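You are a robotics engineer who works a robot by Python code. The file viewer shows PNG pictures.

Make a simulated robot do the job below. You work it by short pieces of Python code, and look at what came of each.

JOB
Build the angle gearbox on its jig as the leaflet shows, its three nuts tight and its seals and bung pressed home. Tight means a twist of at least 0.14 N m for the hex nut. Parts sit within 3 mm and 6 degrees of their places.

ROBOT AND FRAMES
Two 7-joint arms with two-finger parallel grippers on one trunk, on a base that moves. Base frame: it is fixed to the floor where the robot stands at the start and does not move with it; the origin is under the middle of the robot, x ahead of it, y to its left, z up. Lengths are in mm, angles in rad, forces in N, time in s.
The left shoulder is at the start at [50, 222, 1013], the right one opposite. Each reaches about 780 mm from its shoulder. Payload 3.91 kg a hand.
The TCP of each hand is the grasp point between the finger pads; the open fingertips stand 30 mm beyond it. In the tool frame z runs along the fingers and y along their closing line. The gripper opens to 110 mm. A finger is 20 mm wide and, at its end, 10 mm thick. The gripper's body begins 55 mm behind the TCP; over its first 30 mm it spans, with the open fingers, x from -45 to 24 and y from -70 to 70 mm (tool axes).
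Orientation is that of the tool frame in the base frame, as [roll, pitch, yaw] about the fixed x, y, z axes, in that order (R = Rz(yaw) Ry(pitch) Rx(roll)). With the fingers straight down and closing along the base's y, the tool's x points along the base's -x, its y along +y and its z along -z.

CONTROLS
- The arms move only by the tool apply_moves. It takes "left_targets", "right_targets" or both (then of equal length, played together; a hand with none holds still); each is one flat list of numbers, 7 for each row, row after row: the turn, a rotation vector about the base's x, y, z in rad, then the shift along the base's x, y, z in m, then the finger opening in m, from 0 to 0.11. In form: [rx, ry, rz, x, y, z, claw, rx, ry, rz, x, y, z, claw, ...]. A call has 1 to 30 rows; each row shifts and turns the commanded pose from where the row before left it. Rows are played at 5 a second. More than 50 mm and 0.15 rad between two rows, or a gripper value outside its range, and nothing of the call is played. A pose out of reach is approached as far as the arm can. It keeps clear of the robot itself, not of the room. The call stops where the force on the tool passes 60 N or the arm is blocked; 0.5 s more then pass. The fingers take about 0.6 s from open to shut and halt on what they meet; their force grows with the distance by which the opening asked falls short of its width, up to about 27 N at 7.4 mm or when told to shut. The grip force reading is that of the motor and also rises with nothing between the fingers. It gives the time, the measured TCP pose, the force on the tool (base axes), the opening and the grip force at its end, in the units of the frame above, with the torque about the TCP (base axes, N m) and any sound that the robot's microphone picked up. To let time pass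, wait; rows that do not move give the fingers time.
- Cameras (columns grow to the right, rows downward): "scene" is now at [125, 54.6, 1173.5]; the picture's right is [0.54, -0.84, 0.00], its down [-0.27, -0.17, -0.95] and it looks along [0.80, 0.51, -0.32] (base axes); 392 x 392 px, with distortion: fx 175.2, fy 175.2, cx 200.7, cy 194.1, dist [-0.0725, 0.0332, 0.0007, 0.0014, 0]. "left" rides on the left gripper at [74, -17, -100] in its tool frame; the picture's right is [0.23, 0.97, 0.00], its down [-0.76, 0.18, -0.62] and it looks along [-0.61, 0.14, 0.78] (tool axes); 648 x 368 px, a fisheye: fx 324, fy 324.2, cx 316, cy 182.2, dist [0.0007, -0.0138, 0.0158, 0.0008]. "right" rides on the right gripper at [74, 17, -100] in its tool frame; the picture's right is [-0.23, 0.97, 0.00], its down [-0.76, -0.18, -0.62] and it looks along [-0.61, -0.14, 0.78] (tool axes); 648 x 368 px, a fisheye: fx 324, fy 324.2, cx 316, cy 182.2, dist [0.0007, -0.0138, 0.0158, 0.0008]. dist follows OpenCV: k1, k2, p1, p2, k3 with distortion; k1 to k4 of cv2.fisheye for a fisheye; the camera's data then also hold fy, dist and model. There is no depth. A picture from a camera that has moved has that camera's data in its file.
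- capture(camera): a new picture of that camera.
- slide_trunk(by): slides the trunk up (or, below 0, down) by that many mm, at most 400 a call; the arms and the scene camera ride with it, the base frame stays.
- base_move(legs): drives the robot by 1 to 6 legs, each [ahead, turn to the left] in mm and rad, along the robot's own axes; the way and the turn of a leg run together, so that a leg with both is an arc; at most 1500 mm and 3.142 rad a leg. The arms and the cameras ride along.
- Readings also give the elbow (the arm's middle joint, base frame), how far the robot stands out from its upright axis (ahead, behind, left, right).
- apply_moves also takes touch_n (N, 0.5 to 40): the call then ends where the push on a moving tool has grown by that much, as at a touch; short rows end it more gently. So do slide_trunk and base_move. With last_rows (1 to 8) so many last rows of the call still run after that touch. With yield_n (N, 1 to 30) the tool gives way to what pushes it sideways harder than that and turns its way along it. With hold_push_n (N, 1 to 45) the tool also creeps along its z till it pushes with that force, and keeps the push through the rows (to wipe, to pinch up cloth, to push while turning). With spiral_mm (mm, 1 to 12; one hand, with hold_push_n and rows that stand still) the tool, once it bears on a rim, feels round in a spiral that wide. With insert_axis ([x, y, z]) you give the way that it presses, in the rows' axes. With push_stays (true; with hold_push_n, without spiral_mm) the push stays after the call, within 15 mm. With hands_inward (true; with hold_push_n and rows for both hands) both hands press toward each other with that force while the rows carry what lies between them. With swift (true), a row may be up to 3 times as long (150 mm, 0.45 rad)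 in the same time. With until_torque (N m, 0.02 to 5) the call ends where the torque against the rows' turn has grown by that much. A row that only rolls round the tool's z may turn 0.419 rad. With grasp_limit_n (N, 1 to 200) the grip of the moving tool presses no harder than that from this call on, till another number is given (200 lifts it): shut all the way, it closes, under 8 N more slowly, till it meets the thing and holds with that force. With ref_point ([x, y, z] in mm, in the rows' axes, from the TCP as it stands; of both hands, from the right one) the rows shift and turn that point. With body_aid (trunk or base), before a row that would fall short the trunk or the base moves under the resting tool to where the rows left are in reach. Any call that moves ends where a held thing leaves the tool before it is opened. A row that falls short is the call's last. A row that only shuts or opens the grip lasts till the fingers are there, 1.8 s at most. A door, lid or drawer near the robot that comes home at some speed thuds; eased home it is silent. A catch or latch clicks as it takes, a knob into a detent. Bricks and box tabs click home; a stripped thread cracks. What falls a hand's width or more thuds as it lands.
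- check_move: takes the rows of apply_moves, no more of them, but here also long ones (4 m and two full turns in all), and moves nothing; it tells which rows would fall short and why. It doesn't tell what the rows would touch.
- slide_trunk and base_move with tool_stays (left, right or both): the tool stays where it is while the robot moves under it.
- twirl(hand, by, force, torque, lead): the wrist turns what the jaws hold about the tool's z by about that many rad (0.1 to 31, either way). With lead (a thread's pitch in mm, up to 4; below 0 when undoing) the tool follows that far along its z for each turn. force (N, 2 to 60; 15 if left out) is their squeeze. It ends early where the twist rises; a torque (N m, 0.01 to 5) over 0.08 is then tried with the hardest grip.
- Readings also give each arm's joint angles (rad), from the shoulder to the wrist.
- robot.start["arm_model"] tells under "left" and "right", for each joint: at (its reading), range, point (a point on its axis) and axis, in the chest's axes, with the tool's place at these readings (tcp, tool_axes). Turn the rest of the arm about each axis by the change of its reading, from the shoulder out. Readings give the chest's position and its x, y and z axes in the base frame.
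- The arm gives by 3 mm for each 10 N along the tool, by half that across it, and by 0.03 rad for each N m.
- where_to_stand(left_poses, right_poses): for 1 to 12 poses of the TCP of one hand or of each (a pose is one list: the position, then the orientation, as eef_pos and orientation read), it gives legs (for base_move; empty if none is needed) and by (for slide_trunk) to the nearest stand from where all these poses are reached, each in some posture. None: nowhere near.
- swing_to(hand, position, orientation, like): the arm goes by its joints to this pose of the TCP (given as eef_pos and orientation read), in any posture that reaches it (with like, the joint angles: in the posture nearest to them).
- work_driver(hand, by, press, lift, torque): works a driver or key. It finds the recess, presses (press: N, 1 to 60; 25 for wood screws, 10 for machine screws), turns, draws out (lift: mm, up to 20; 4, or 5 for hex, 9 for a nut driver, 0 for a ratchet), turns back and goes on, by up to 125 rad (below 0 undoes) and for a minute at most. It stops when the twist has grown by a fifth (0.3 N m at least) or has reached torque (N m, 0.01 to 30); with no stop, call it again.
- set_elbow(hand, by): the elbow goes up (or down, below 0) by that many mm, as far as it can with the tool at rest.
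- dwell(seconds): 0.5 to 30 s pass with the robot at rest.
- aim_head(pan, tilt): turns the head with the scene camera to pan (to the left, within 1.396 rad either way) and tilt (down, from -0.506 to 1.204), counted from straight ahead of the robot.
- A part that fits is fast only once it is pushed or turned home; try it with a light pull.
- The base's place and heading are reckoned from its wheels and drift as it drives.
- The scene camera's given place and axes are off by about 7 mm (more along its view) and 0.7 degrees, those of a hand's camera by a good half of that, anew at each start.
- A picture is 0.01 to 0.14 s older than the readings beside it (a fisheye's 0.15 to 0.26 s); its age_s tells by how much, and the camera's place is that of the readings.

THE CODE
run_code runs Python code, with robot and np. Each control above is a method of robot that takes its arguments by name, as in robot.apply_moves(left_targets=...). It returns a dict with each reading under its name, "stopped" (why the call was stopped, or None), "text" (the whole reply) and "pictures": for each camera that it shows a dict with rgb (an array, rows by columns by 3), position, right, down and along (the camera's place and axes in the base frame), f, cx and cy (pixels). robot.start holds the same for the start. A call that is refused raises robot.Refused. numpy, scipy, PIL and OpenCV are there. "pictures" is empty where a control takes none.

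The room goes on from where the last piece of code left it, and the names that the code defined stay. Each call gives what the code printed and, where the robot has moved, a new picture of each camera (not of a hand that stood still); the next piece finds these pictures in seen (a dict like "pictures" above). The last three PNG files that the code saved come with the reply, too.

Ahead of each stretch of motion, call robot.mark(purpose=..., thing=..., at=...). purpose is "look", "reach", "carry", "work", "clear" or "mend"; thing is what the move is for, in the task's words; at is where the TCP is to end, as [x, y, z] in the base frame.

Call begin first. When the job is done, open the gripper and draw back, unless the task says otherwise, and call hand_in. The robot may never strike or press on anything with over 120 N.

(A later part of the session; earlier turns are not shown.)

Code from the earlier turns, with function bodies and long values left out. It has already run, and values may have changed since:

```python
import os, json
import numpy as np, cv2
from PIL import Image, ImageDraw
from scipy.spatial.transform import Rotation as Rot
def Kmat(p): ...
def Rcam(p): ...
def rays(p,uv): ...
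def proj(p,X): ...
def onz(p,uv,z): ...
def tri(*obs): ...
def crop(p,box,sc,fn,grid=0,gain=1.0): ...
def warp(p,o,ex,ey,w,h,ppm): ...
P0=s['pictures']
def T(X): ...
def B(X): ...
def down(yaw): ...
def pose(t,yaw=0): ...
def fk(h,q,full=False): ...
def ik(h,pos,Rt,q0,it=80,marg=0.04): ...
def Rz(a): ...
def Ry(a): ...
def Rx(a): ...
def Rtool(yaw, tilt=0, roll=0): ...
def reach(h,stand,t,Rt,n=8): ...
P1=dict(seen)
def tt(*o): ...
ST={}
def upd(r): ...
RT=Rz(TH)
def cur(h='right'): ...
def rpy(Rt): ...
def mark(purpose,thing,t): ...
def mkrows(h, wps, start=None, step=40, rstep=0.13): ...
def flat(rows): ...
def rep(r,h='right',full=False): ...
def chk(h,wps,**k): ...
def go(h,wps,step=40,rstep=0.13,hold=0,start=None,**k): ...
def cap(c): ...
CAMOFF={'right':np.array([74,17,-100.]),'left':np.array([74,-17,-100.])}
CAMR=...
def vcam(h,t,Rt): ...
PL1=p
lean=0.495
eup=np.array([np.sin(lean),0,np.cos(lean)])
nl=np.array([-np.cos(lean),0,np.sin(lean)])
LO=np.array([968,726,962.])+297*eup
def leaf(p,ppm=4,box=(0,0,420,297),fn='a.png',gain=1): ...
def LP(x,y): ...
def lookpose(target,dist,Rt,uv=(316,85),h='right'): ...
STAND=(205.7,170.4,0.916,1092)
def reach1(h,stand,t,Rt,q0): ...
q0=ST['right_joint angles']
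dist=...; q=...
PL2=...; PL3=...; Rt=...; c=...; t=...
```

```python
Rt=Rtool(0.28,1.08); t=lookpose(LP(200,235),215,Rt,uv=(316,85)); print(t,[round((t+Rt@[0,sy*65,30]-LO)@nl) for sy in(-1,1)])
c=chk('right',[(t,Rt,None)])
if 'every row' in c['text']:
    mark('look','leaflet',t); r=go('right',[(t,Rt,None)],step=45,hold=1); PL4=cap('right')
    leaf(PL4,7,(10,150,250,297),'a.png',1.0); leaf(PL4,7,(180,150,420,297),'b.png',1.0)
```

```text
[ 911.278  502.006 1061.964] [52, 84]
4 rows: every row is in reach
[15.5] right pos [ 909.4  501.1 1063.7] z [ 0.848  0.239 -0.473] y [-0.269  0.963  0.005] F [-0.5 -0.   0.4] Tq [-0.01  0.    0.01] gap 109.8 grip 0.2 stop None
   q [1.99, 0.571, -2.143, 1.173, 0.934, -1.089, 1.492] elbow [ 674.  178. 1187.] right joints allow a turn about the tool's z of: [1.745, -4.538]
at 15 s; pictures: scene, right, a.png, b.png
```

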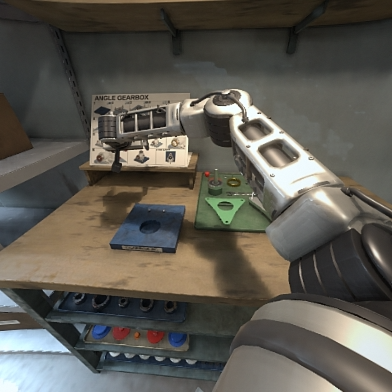

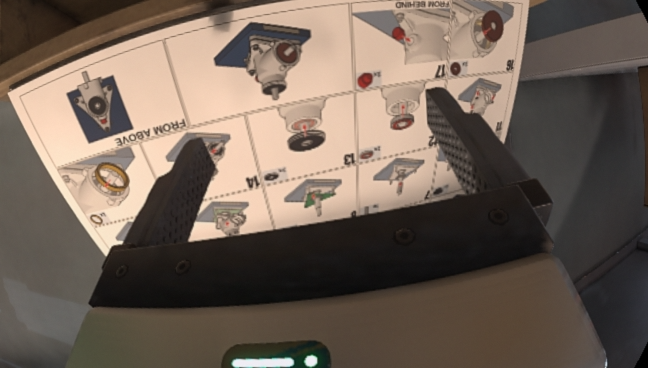

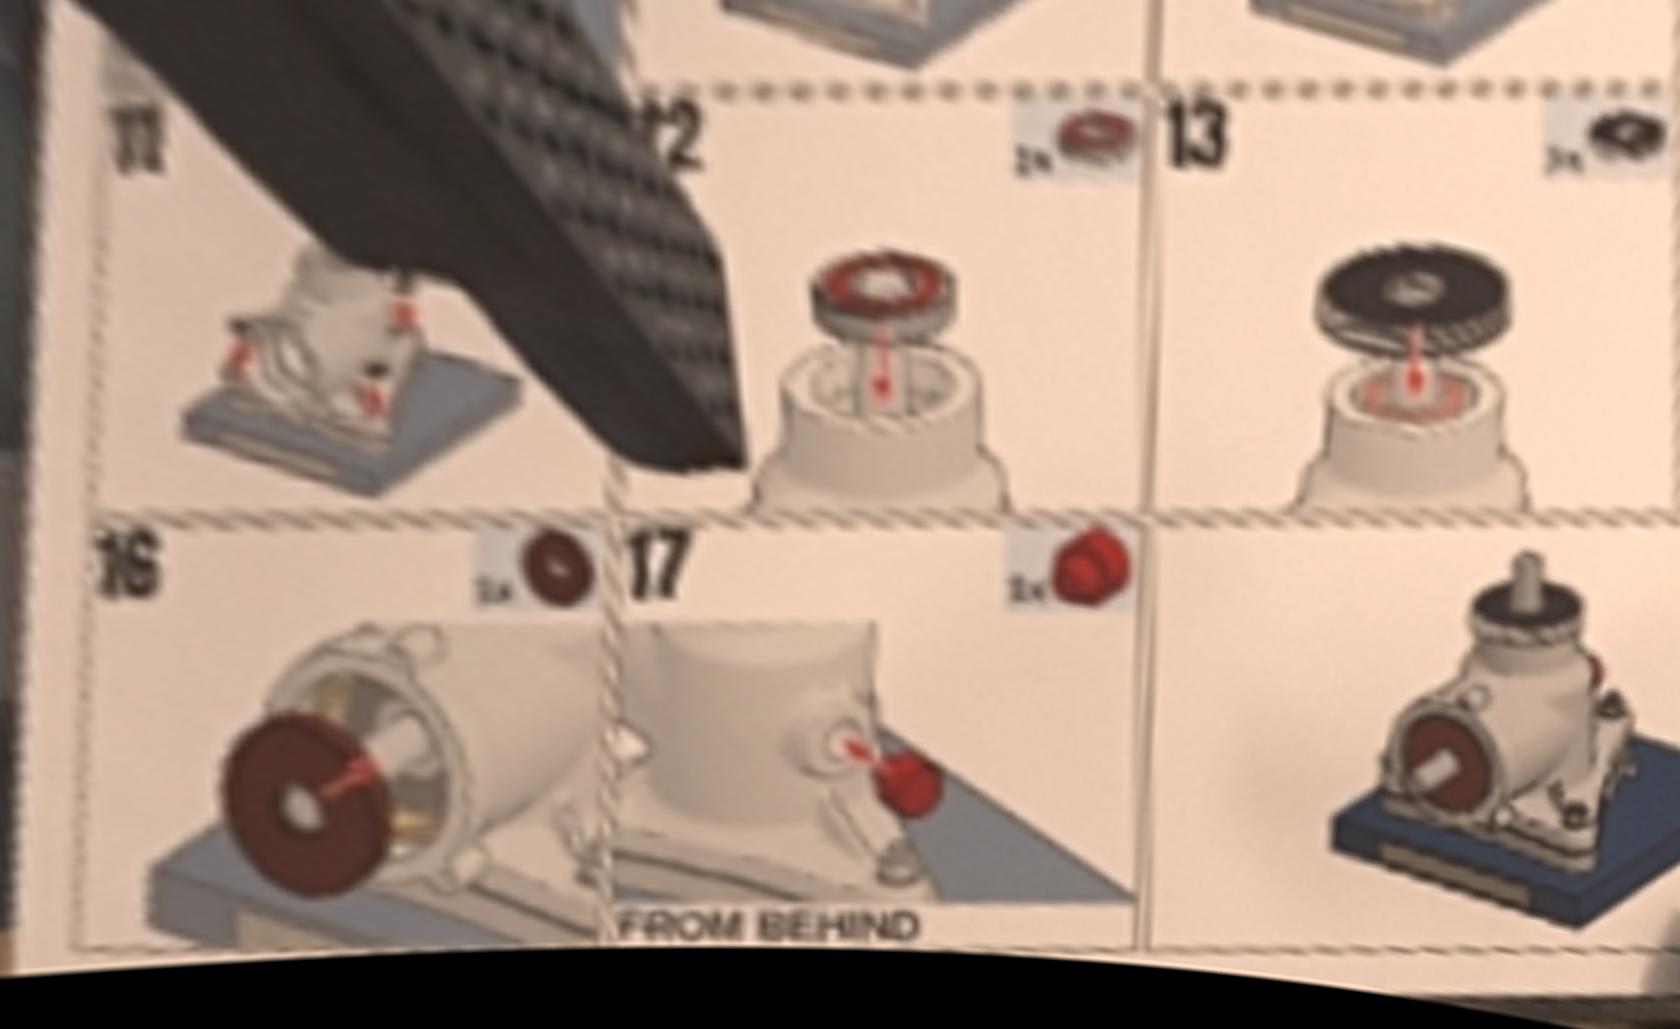

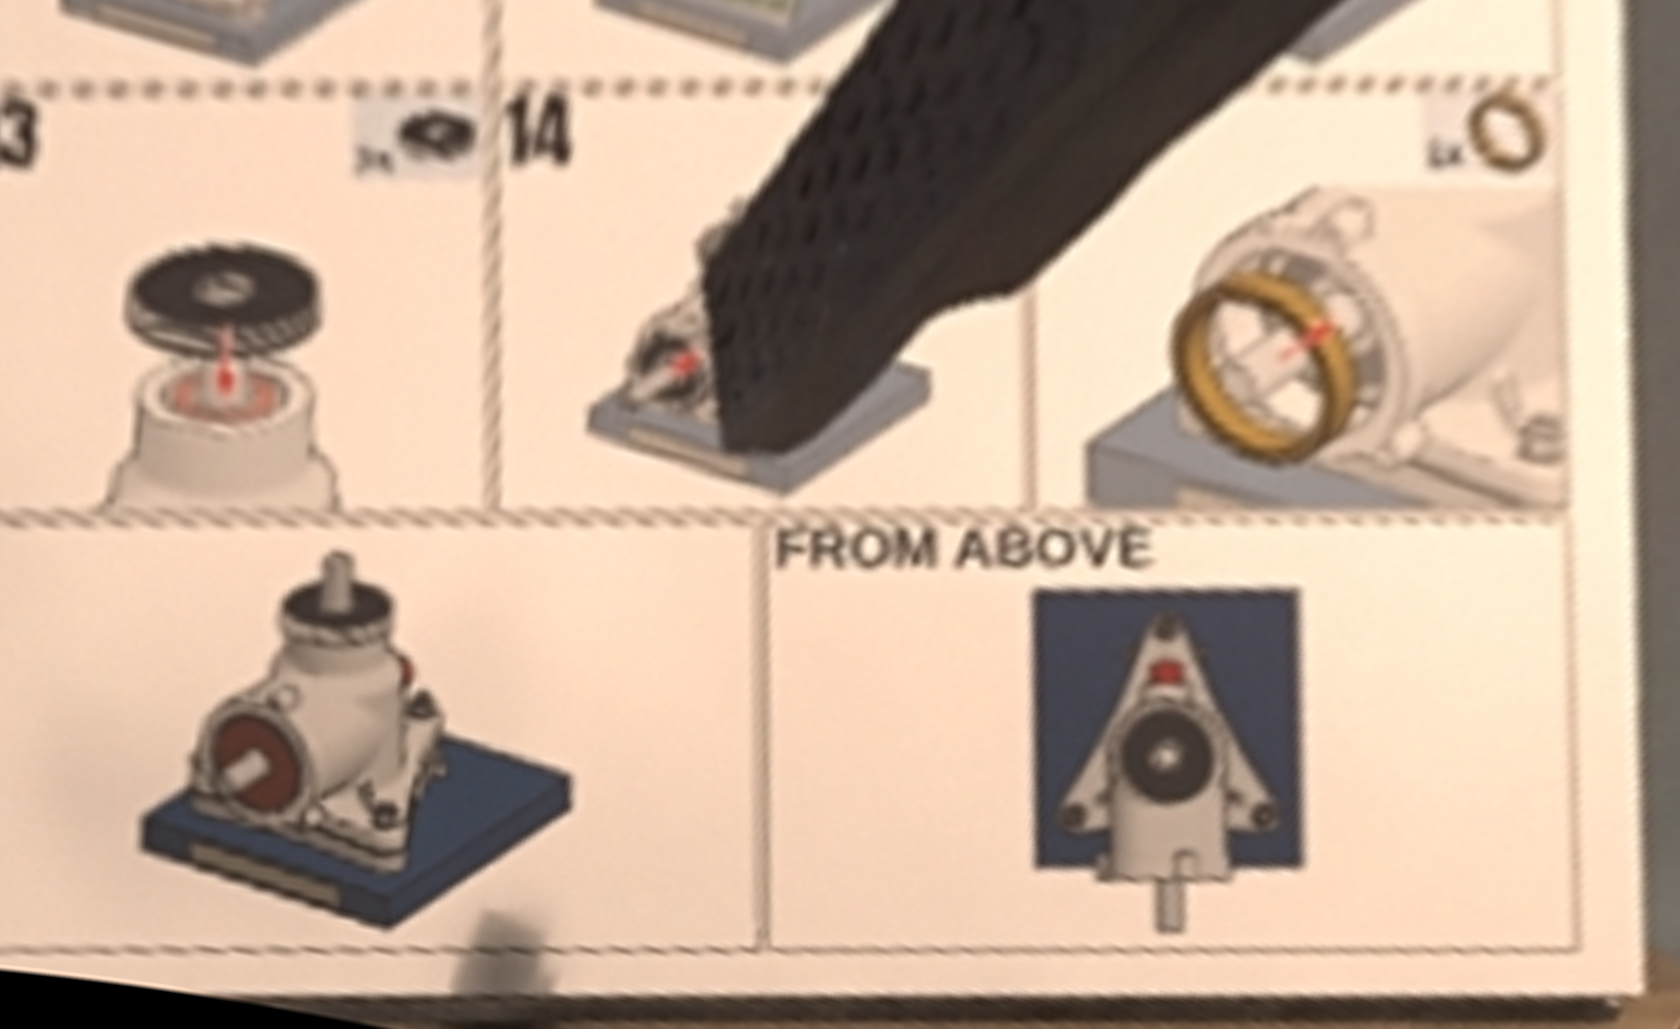

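```python
wps=[([885,330,1075],Rtool(0.15,0.6),None),([925,140,1045],Rtool(0.0,0.08),None)]
c=chk('right',wps)
if 'every row' in c['text']:
    mark('look','parts on the tray',wps[-1][0]); r=go('right',wps,step=45,hold=1); V1=cap('right')
    crop(V1,(0,0,648,260),2.6,'a.png',20,1.15)
```

```text
10 rows: every row is in reach
[17.9] right pos [ 925.1  139.4 1045.6] z [ 0.081  0.008 -0.997] y [-0.001  1.     0.008] F [ 0.6 -0.9  0.1] Tq [-0.   -0.06 -0.03] gap 109.8 grip 0.0 stop None
   q [2.313, 1.265, -2.089, 1.1, 1.62, -1.772, 0.695] elbow [ 685.  -27. 1158.] right joints allow a turn about the tool's z of: [2.269, -3.665]
at 18 s; pictures: scene, right, a.png
```

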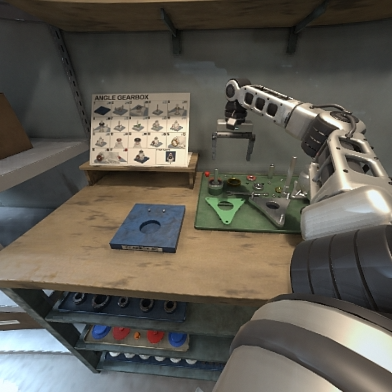

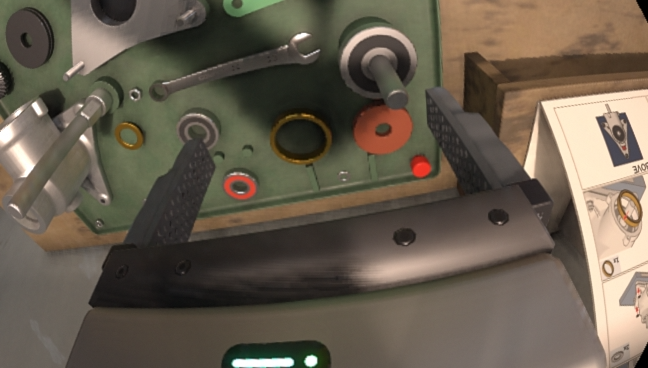

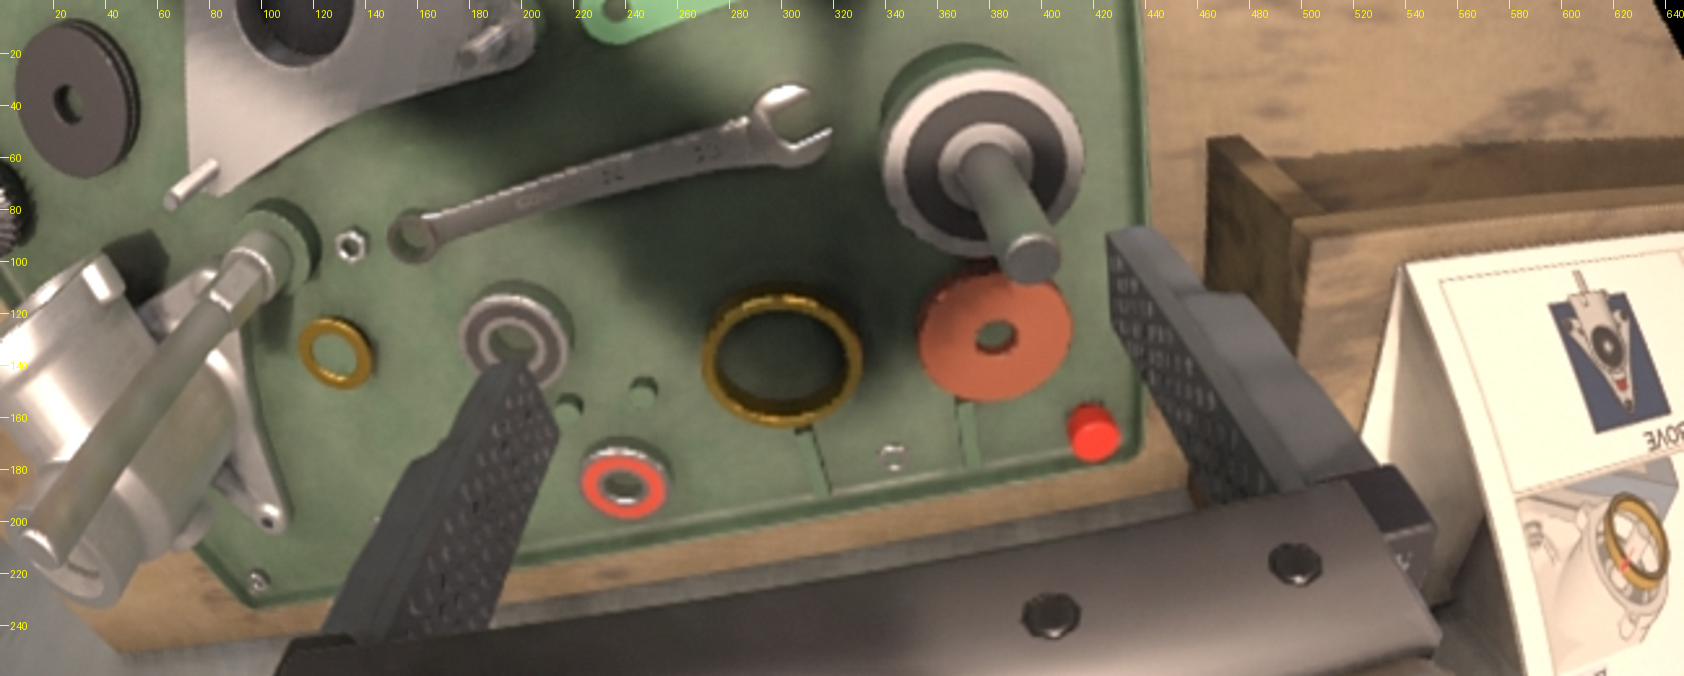

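```python
def top(p,z,box,ppm,fn=None,gain=1.0,grid=20):
    # box=(u0,u1,v0,v1); picture: u up, v to the left (as the robot's owner sees the bench)
    u0,u1,v0,v1=box
    a=warp(p,B([u1,v1,z]),B([0,-1,0]),B([-1,0,0]),v1-v0,u1-u0,ppm)
    if gain!=1: a=(255*(a/255.)**(1/gain)).astype(np.uint8)
    im=Image.fromarray(a); d=ImageDraw.Draw(im)
    if grid:
        for u in np.arange(np.ceil(u0/grid)*grid,u1,grid): Y=(u1-u)*ppm; d.line([0,Y,8,Y],fill='yellow'); d.text((10,Y-5),f'{u:g}',fill='yellow')
        for v in np.arange(np.ceil(v0/grid)*grid,v1,grid): X=(v1-v)*ppm; d.line([X,0,X,8],fill='yellow'); d.text((X+2,8),f'{v:g}',fill='yellow')
    if fn: im.save(fn)
    return im
top(V1,872,(780,1140,-280,280),3,'a.png',1.15)
wps=[([800,-45,1060],Rtool(-0.25,0.0),None)]
c=chk('right',wps)
if 'every row' in c['text']:
    mark('reach','base plate',wps[-1][0]); r=go('right',wps,step=45,hold=1); V2=cap('right')
    crop(V2,(0,0,648,260),2.6,'b.png',20,1.15)
    top(V2,872,(720,1140,-280,280),3,'c.png',1.15)
```

```text
6 rows: right hand would fall short: row 3, 4, 5, 6 (row 3: joint 6 at its end (1 is at the shoulder); short by 23.0 mm and 0.035 rad; another posture of the arm reaches the last pose; with body_aid the robot looks for a place from which the rows are in reach)
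at 18 s; pictures: scene, a.png
```

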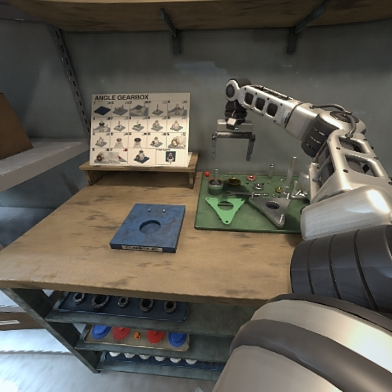

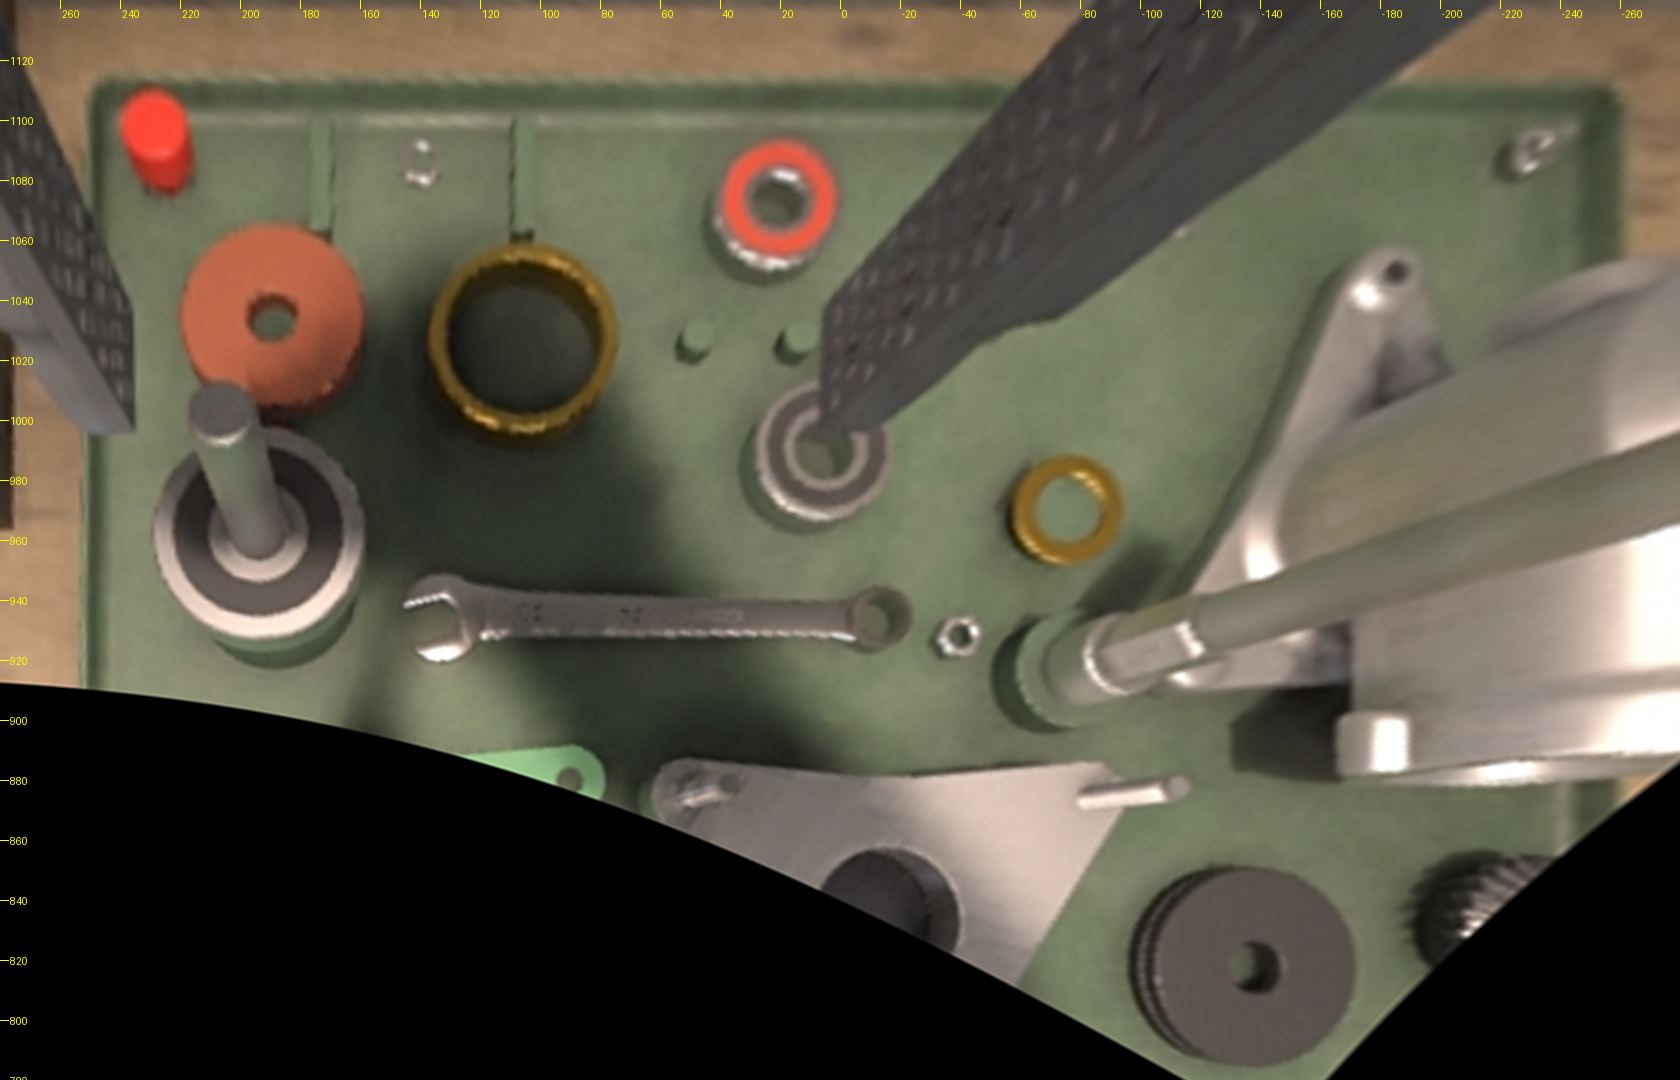

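```python
r=robot.capture(camera='right'); print(r['text']); p=r['pictures']['right']
t,Rt=cur()
for p_ in (V1,p):
    print(Rt.T@(T(p_['position'])-t), Rot.from_matrix((Rt.T@RT.T@Rcam(p_))@CAMR['right'].T).as_rotvec())
for p_,t_ in [(PL1,[799.9,498.8,1114.9]),(PL2,[927.3,571,1124.8]),(PL3,[971.2,405.8,1152.4]),(PL4,[909.4,501.1,1063.7]),(P1['right'],[415.78,515.96,1220.4])]:
    Rt_=RT.T@Rcam(p_)@CAMR['right'].T
    print(Rt_.T@(T(p_['position'])-t_))
print(os.listdir('pics')[:5]); print(open('now.json').read()[:1500])
crop(seen['scene'],(190,70,330,230),8,'a.png',20,1.2)
```

```text
taken
[ 73.424  18.665 -99.629] [ 0.001 -0.001 -0.001]
[ 73.424  18.665 -99.629] [ 0.001 -0.001 -0.001]
[  73.039   18.725 -102.314]
[  73.466   17.608 -101.87 ]
[  73.656   17.25  -102.095]
[  74.011   17.714 -100.1  ]
[  72.484   17.72  -101.651]
['001_scene.png', '020_scene.png', '001_right.png', '016_right.json', '012_right.png']
{"scene": "pics/041_scene", "right": "pics/041_right", "left": "pics/041_left"}
at 18 s; pictures: a.png
```

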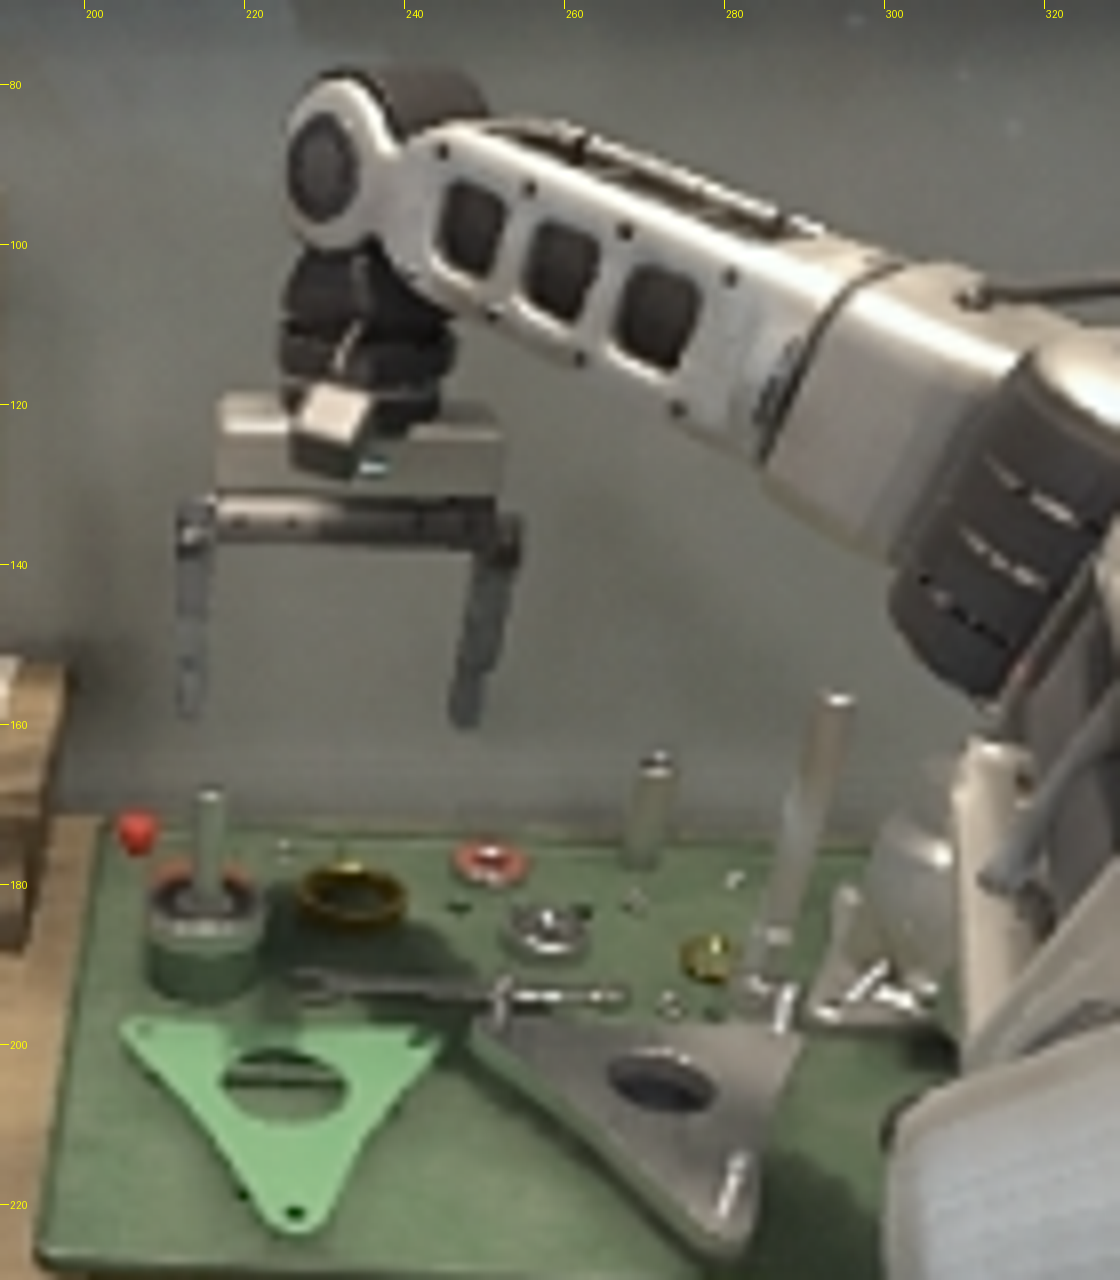

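```python
from scipy.optimize import least_squares
views=[PL1,PL2,PL3,PL4,P1['right'],V1]
# mask of the gripper in the right camera (open fingers)
def gmask():
    m=np.ones((368,648),np.uint8)*255
    cv2.fillPoly(m,[np.array([(60,368),(80,300),(100,240),(122,236),(150,172),(185,132),(210,134),(222,165),(198,234),(455,188),(420,125),(420,84),(450,80),(490,112),(530,176),(560,190),(560,255),(585,280),(615,368)])],0)
    m[:3]=0;m[-3:]=0;m[:,:3]=0;m[:,-15:]=0
    return m
GM=gmask(); ppm=2.5
def wl(p,rgb=None):
    q=dict(p); 
    if rgb is not None: q['rgb']=rgb
    return warp(q,B(LO),B([0,-1,0]),B(-eup),420,297,ppm)
Ws=[cv2.cvtColor(wl(p),cv2.COLOR_RGB2GRAY).astype(np.float32) for p in views]
Ms=[wl(p,GM)>250 for p in views]
Ws=[cv2.GaussianBlur(w,(0,0),2.0)-cv2.GaussianBlur(w,(0,0),10) for w in Ws]
obs=[];pts=[]
hw=30;sr=22
for cy in range(60,700,36):
  for cx in range(60,1000,36):
    ok=[i for i in range(len(views)) if Ms[i][cy-hw-8:cy+hw+8,cx-hw-8:cx+hw+8].all()]
    if len(ok)<2: continue
    ref=ok[0] if 0 in ok else ok[0]
    tp=Ws[ref][cy-hw:cy+hw,cx-hw:cx+hw]
    gy,gx=np.gradient(tp); ev=np.linalg.eigvalsh([[ (gx*gx).mean(),(gx*gy).mean()],[(gx*gy).mean(),(gy*gy).mean()]])
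    if ev[0]<1.5: continue
    o=[(ref,cx,cy)]
    for i in ok:
        if i==ref: continue
        im=Ws[i][cy-hw-sr:cy+hw+sr,cx-hw-sr:cx+hw+sr]
        if im.shape!=(2*(hw+sr),)*2: continue
        m=cv2.matchTemplate(im,tp,cv2.TM_CCOEFF_NORMED); _,mx,_,(x,y)=cv2.minMaxLoc(m)
        if mx<0.88 or not(0<x<2*sr and 0<y<2*sr): continue
        dx=0.5*(m[y,x-1]-m[y,x+1])/(m[y,x-1]-2*m[y,x]+m[y,x+1]); dy=0.5*(m[y-1,x]-m[y+1,x])/(m[y-1,x]-2*m[y,x]+m[y+1,x])
        o.append((i,cx+x+dx-sr,cy+y+dy-sr))
    if len(o)>=2:
        pts.append((cx/ppm,cy/ppm))
        for i,x,y in o: obs.append((len(pts)-1,i,*proj(views[i],B(LP(x/ppm,y/ppm)))[0]))
obs=np.array(obs); print(len(pts),np.bincount(obs[:,1].astype(int)))
def corr(p,he,dv=np.zeros(6)):
    q=dict(p); Rc=Rcam(p); q['position']=p['position']+Rc@he[:3]+dv[:3]
    M=Rot.from_rotvec(dv[3:]).as_matrix()@Rc@Rot.from_rotvec(he[3:]).as_matrix(); q['right'],q['down'],q['along']=M.T; return q
def res(x,sp,sa):
    he=x[:6]; pl=x[6:9]; dv=x[9:].reshape(-1,6); n=B(nl+pl[0]*eup+pl[1]*np.array([0,1,0])); n/=np.linalg.norm(n); o=B(LP(210,150)+pl[2]*nl)
    X=np.zeros((len(obs),3)); qs=[corr(p,he,dv[i]) for i,p in enumerate(views)]
    for i,q in enumerate(qs):
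        k=obs[:,1]==i
        if k.any(): d=rays(q,obs[k,2:]); X[k]=q['position']+d*(((o-q['position'])@n)/(d@n))[:,None]
    idx=obs[:,0].astype(int); mean=np.stack([np.bincount(idx,X[:,j])/np.bincount(idx) for j in range(3)],1)
    out=np.zeros((len(obs),2))
    for i,q in enumerate(qs):
        k=obs[:,1]==i
        if k.any(): out[k]=proj(q,mean[idx[k]])-obs[k,2:]
    return np.r_[out.ravel()/0.25,he[:3]/3,he[3:]/0.006,(dv[:,:3]/sp).ravel(),(dv[:,3:]/sa).ravel()]
for sp,sa in [(0.01,1e-5),(0.3,0.0005),(0.7,0.002)]:
    f=least_squares(res,np.zeros(9+6*len(views)),args=(sp,sa),loss='soft_l1',x_scale=np.r_[[1]*3,[.003]*3,.01,.01,1,([1]*3+[.003]*3)*len(views)])
    print(sp,'rms px',np.sqrt(np.mean((f.fun[:2*len(obs)]*.25)**2)),'he',f.x[:3],f.x[3:6]*1000,'pl',f.x[6:9]); print((f.x[9:].reshape(-1,6)*[1,1,1,1e3,1e3,1e3]).round(2))
```

```text
218 [186 117  58 108  66   5]
0.01 rms px 0.19445386603219458 he [ 8.359  4.68  -5.081] [-1.699 -3.842  3.166] pl [ 0.029  0.003 -3.931]
[[ 0.01 -0.    0.01  0.01 -0.   -0.  ]
 [-0.    1.24  0.01 -0.   -0.    0.  ]
 [-0.    0.   -0.01 -0.    0.    0.  ]
 [ 0.   -0.84 -0.47 -0.    0.   -0.  ]
 [ 0.    0.    0.    0.   -0.    0.  ]
 [-0.   -0.    0.    0.    0.    0.  ]]
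0.3 rms px 0.09844484764286739 he [ 4.307  4.204 -4.783] [-2.793 -1.51   5.735] pl [ 0.026  0.005 -4.819]
[[ 0.69  0.16 -0.11  3.71  0.4  -0.65]
 [-1.16  0.59  0.67 -0.94 -0.08  1.12]
 [-0.1   0.12  0.01 -0.   -0.15  0.07]
 [-0.16 -0.94 -0.22 -0.34 -0.26  0.16]
 [ 0.24 -0.04  0.1   0.32 -0.2  -0.39]
 [ 0.06 -0.27 -0.11 -0.12  0.07 -0.07]]
0.7 rms px 0.09442360550317193 he [ 2.079  4.187 -4.624] [-1.611 -0.412  6.302] pl [ 0.027  0.004 -5.087]
[[ 1.21  0.49 -0.04  2.78  0.28 -1.12]
 [-1.51  0.39  0.78 -1.58  0.49  1.27]
 [-0.18  0.34 -0.24 -0.12 -0.79  0.3 ]
 [-0.35 -1.06 -0.38 -0.48 -1.24  0.53]
 [ 0.34 -0.    0.07  0.32 -0.62 -0.73]
 [ 0.23 -0.61  0.01 -0.19  0.52 -0.63]]
at 18 s; pictures: none, as the robot has not moved
```

```python
HE=f.x[:6].copy()
def toolcam(he,h='right'):
    p=dict(P0[h]); p['position']=np.array([73.4,17.7,-101.3]); p['right'],p['down'],p['along']=CAMR[h].T
    return corr(p,he)
def overlay(p,box,sc,polys,gain=1.5):
    im=crop(p,box,sc,None,10,gain); d=ImageDraw.Draw(im)
    for uv,col in polys:
        xy=[((x-box[0]+.5)*sc,(y-box[1]+.5)*sc) for x,y in uv]; d.line(xy,fill=col,width=1)
    return im
def fingerpoly(c,sy,g=110): return proj(c,[[10,sy*g/2,-40],[10,sy*g/2,30],[-10,sy*g/2,30],[-10,sy*g/2,-40]]),proj(c,[[10,sy*g/2,30],[10,sy*(g/2+10),30],[10,sy*(g/2+10),0]])
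pl=[]
for he,col in((np.zeros(6),'cyan'),(HE,'red')):
    for sy in(-1,1):
        for u in fingerpoly(toolcam(he),sy): pl.append((u,col))
overlay(PL4,(110,120,240,260),8,pl).save('a.png'); overlay(PL4,(405,70,535,210),8,pl).save('b.png')
```

```text
at 18 s; pictures: a.png, b.png
```

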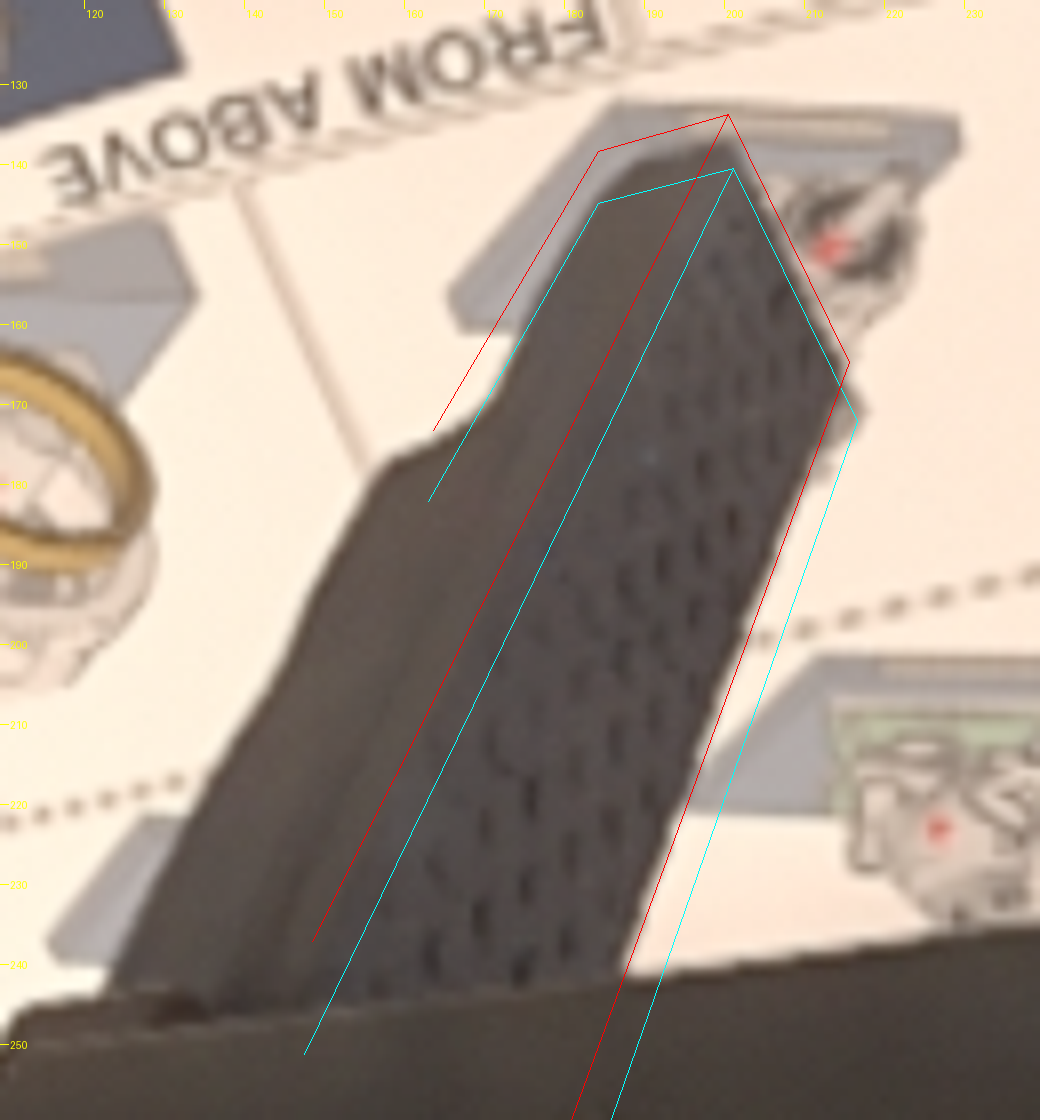

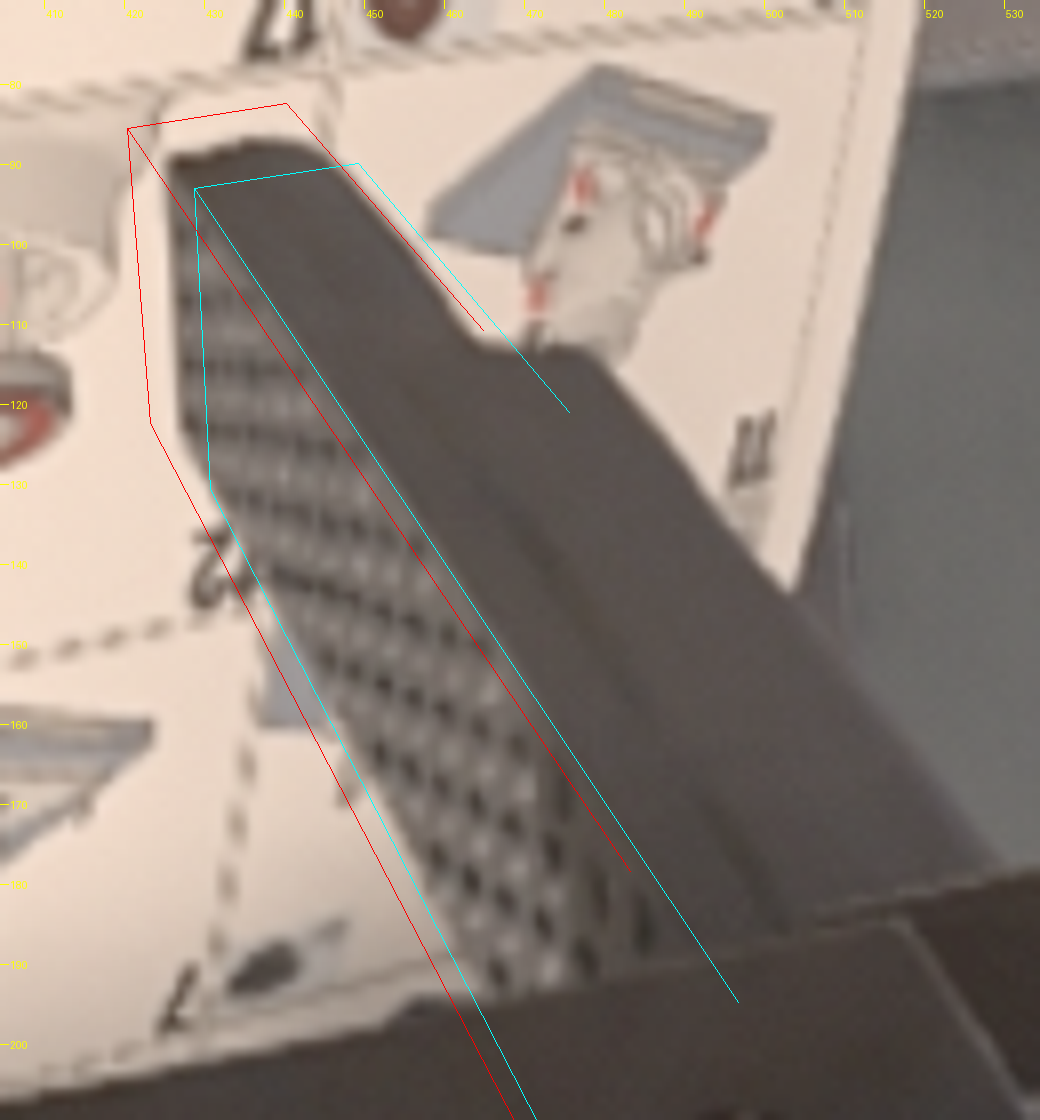

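```python
def lineres(c,A,Bb,uv):
    d=rays(c,uv)[0]; n=np.cross(np.array(A)-c['position'],np.array(Bb)-c['position']); return 324*d@n/np.linalg.norm(n)
def fres(he,ex):
    c=toolcam(he); w=10+ex[0]; zt=30+ex[1]; g=54.9+ex[2]
    o=[*(proj(c,[w,-g,zt])[0]-(201,137.2)),*(proj(c,[-w,-g,zt])[0]-(215,167.3)),*(proj(c,[w,g,zt])[0]-(425.3,89)),*(proj(c,[-w,g,zt])[0]-(427,123.8)),
       lineres(c,[-w,-g,30],[-w,-g,-40],(187.6,240.5)),lineres(c,[-w,g,30],[-w,g,-40],(464.3,193.5))]
    return np.r_[np.array(o)/0.6,ex/[0.3,0.5,0.3]]
def res2(x,sp,sa): return np.r_[res(x[3:],sp,sa),fres(x[3:9],x[:3])]
f2=least_squares(res2,np.zeros(12+6*len(views)),args=(0.7,0.0015),loss='soft_l1',x_scale=np.r_[[1]*6,[.003]*3,.01,.01,1,([1]*3+[.003]*3)*len(views)])
print(f2.x[:3],'he',f2.x[3:6],f2.x[6:9]*1000); print(fres(f2.x[3:9],f2.x[:3])*.6); print((f2.x[12:].reshape(-1,6)*[1,1,1,1e3,1e3,1e3]).round(2))
f3=least_squares(lambda x:np.r_[fres(x[3:],x[:3]),x[3:6]/3,x[6:]/0.006],np.zeros(9)); print(f3.x[:6],f3.x[6:]*1000)
HE=f2.x[3:9].copy()
print(np.sqrt(np.diag(np.linalg.inv(f2.jac.T@f2.jac)))[:9])
```

```text
[-0.397 -0.352  0.661] he [ 1.24   2.846 -3.82 ] [-1.933 -0.712  5.997]
[-0.212  0.077  0.4   -0.208 -0.903 -0.221 -0.188  0.441  0.172  0.434 -0.794 -0.423  1.322]
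[[ 0.94  0.68 -0.1   2.91  0.45 -1.06]
 [-1.87  0.22  0.6  -1.63  0.64  1.16]
 [-0.49  0.2  -0.33 -0.13 -0.54  0.13]
 [-0.65 -1.2  -0.47 -0.59 -0.92  0.38]
 [ 0.43  0.1   0.08  0.64 -0.34 -0.32]
 [ 1.18 -0.45  0.26  0.23 -0.02 -0.88]]
[-0.455  0.066  0.029  1.293  1.988 -1.461] [-3.482 -1.224  4.149]
[0.182 0.65  0.395 0.309 0.616 0.911 0.003 0.002 0.002]
at 18 s; pictures: none, as the robot has not moved
```

```python
NOM={'right':np.array([73.6,17.4,-100.8]),'left':np.array([73.6,-17.4,-100.8])}
HES={'right':HE,'left':np.zeros(6)}
VIEWS={}; RAW={}; OFFS=[]
def fuse(p,t,Rt,h='right'):
    Rc=RT.T@Rcam(p)@CAMR[h].T; Rc=Rot.from_matrix(Rc).as_matrix(); tc=T(p['position'])-Rc@NOM[h]
    Rf=Rot.from_matrix([Rc,Rt]).mean().as_matrix(); return (tc+t)/2,Rf
def camfrom(p,tf,Rf,h='right',he=None):
    q=dict(p); q['position']=B(tf+Rf@NOM[h]); q['right'],q['down'],q['along']=(RT@Rf@CAMR[h]).T
    q=corr(q,HES[h] if he is None else he); q['tcp']=tf; q['Rt']=Rf; return q
def snap(name,h='right'):
    p=cap(h); t,Rt=cur(h); tf,Rf=fuse(p,t,Rt,h); RAW[name]=(p,t,Rt,h); VIEWS[name]=camfrom(p,tf,Rf,h)
    OFFS.append(Rt.T@(T(p['position'])-t)); return VIEWS[name]
V1c=snap('V1')
for d in (50,80,110):
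    dz=np.array([0,0,-d])
    print(d); chk('right',[(np.array([800,-45,1060])+dz,Rtool(-0.25,0.0),None),(np.array([722,385,1090])+dz,Rtool(0.3,0.0),None)],step=200,rstep=1)
```

```text
50
5 rows: every row is in reach
80
5 rows: every row is in reach
110
5 rows: every row is in reach
at 18 s; pictures: scene
```

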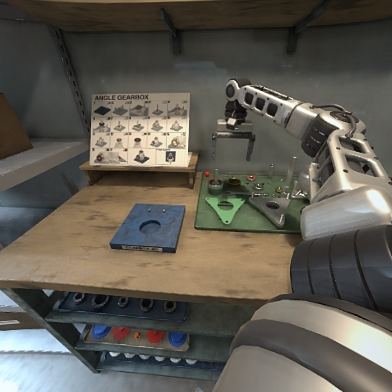

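```python
mark('reach','base plate',[770,-10,1065])
r=upd(robot.slide_trunk(by=60)); rep(r)
wps=[([770,-10,1065],Rtool(-0.45,0.0),None)]
c=chk('right',wps)
if 'every row' in c['text']:
    r=go('right',wps,step=45,hold=1); V2=snap('V2')
    crop(V2,(0,0,648,260),2.6,'b.png',20,1.15)
    top(V2,872,(720,1140,-280,280),3,'c.png',1.15)
```

```text
[19.2] right pos [ 925.1  140.3 1103.9] z [ 0.082  0.007 -0.997] y [-0.001  1.     0.007] F [-0.2  0.2 -0.1] Tq [-0.02  0.01  0.  ] gap 109.8 grip 0.0 stop None
   q [2.339, 1.26, -2.131, 1.1, 1.634, -1.763, 0.695] elbow [ 685.  -28. 1215.] 
6 rows: every row is in reach
[21.5] right pos [ 771.   -15.  1064.8] z [-0.002 -0.001 -1.   ] y [ 0.432  0.902 -0.002] F [-0.1  0.3  0.1] Tq [-0.04 -0.02  0.  ] gap 109.8 grip 0.1 stop None
   q [1.714, 2.023, -1.297, 1.861, 1.628, -1.976, 1.204] elbow [ 563. -181. 1141.] right joints allow a turn about the tool's z of: [1.745, -4.189]
at 22 s; pictures: scene, right, left, b.png, c.png
```

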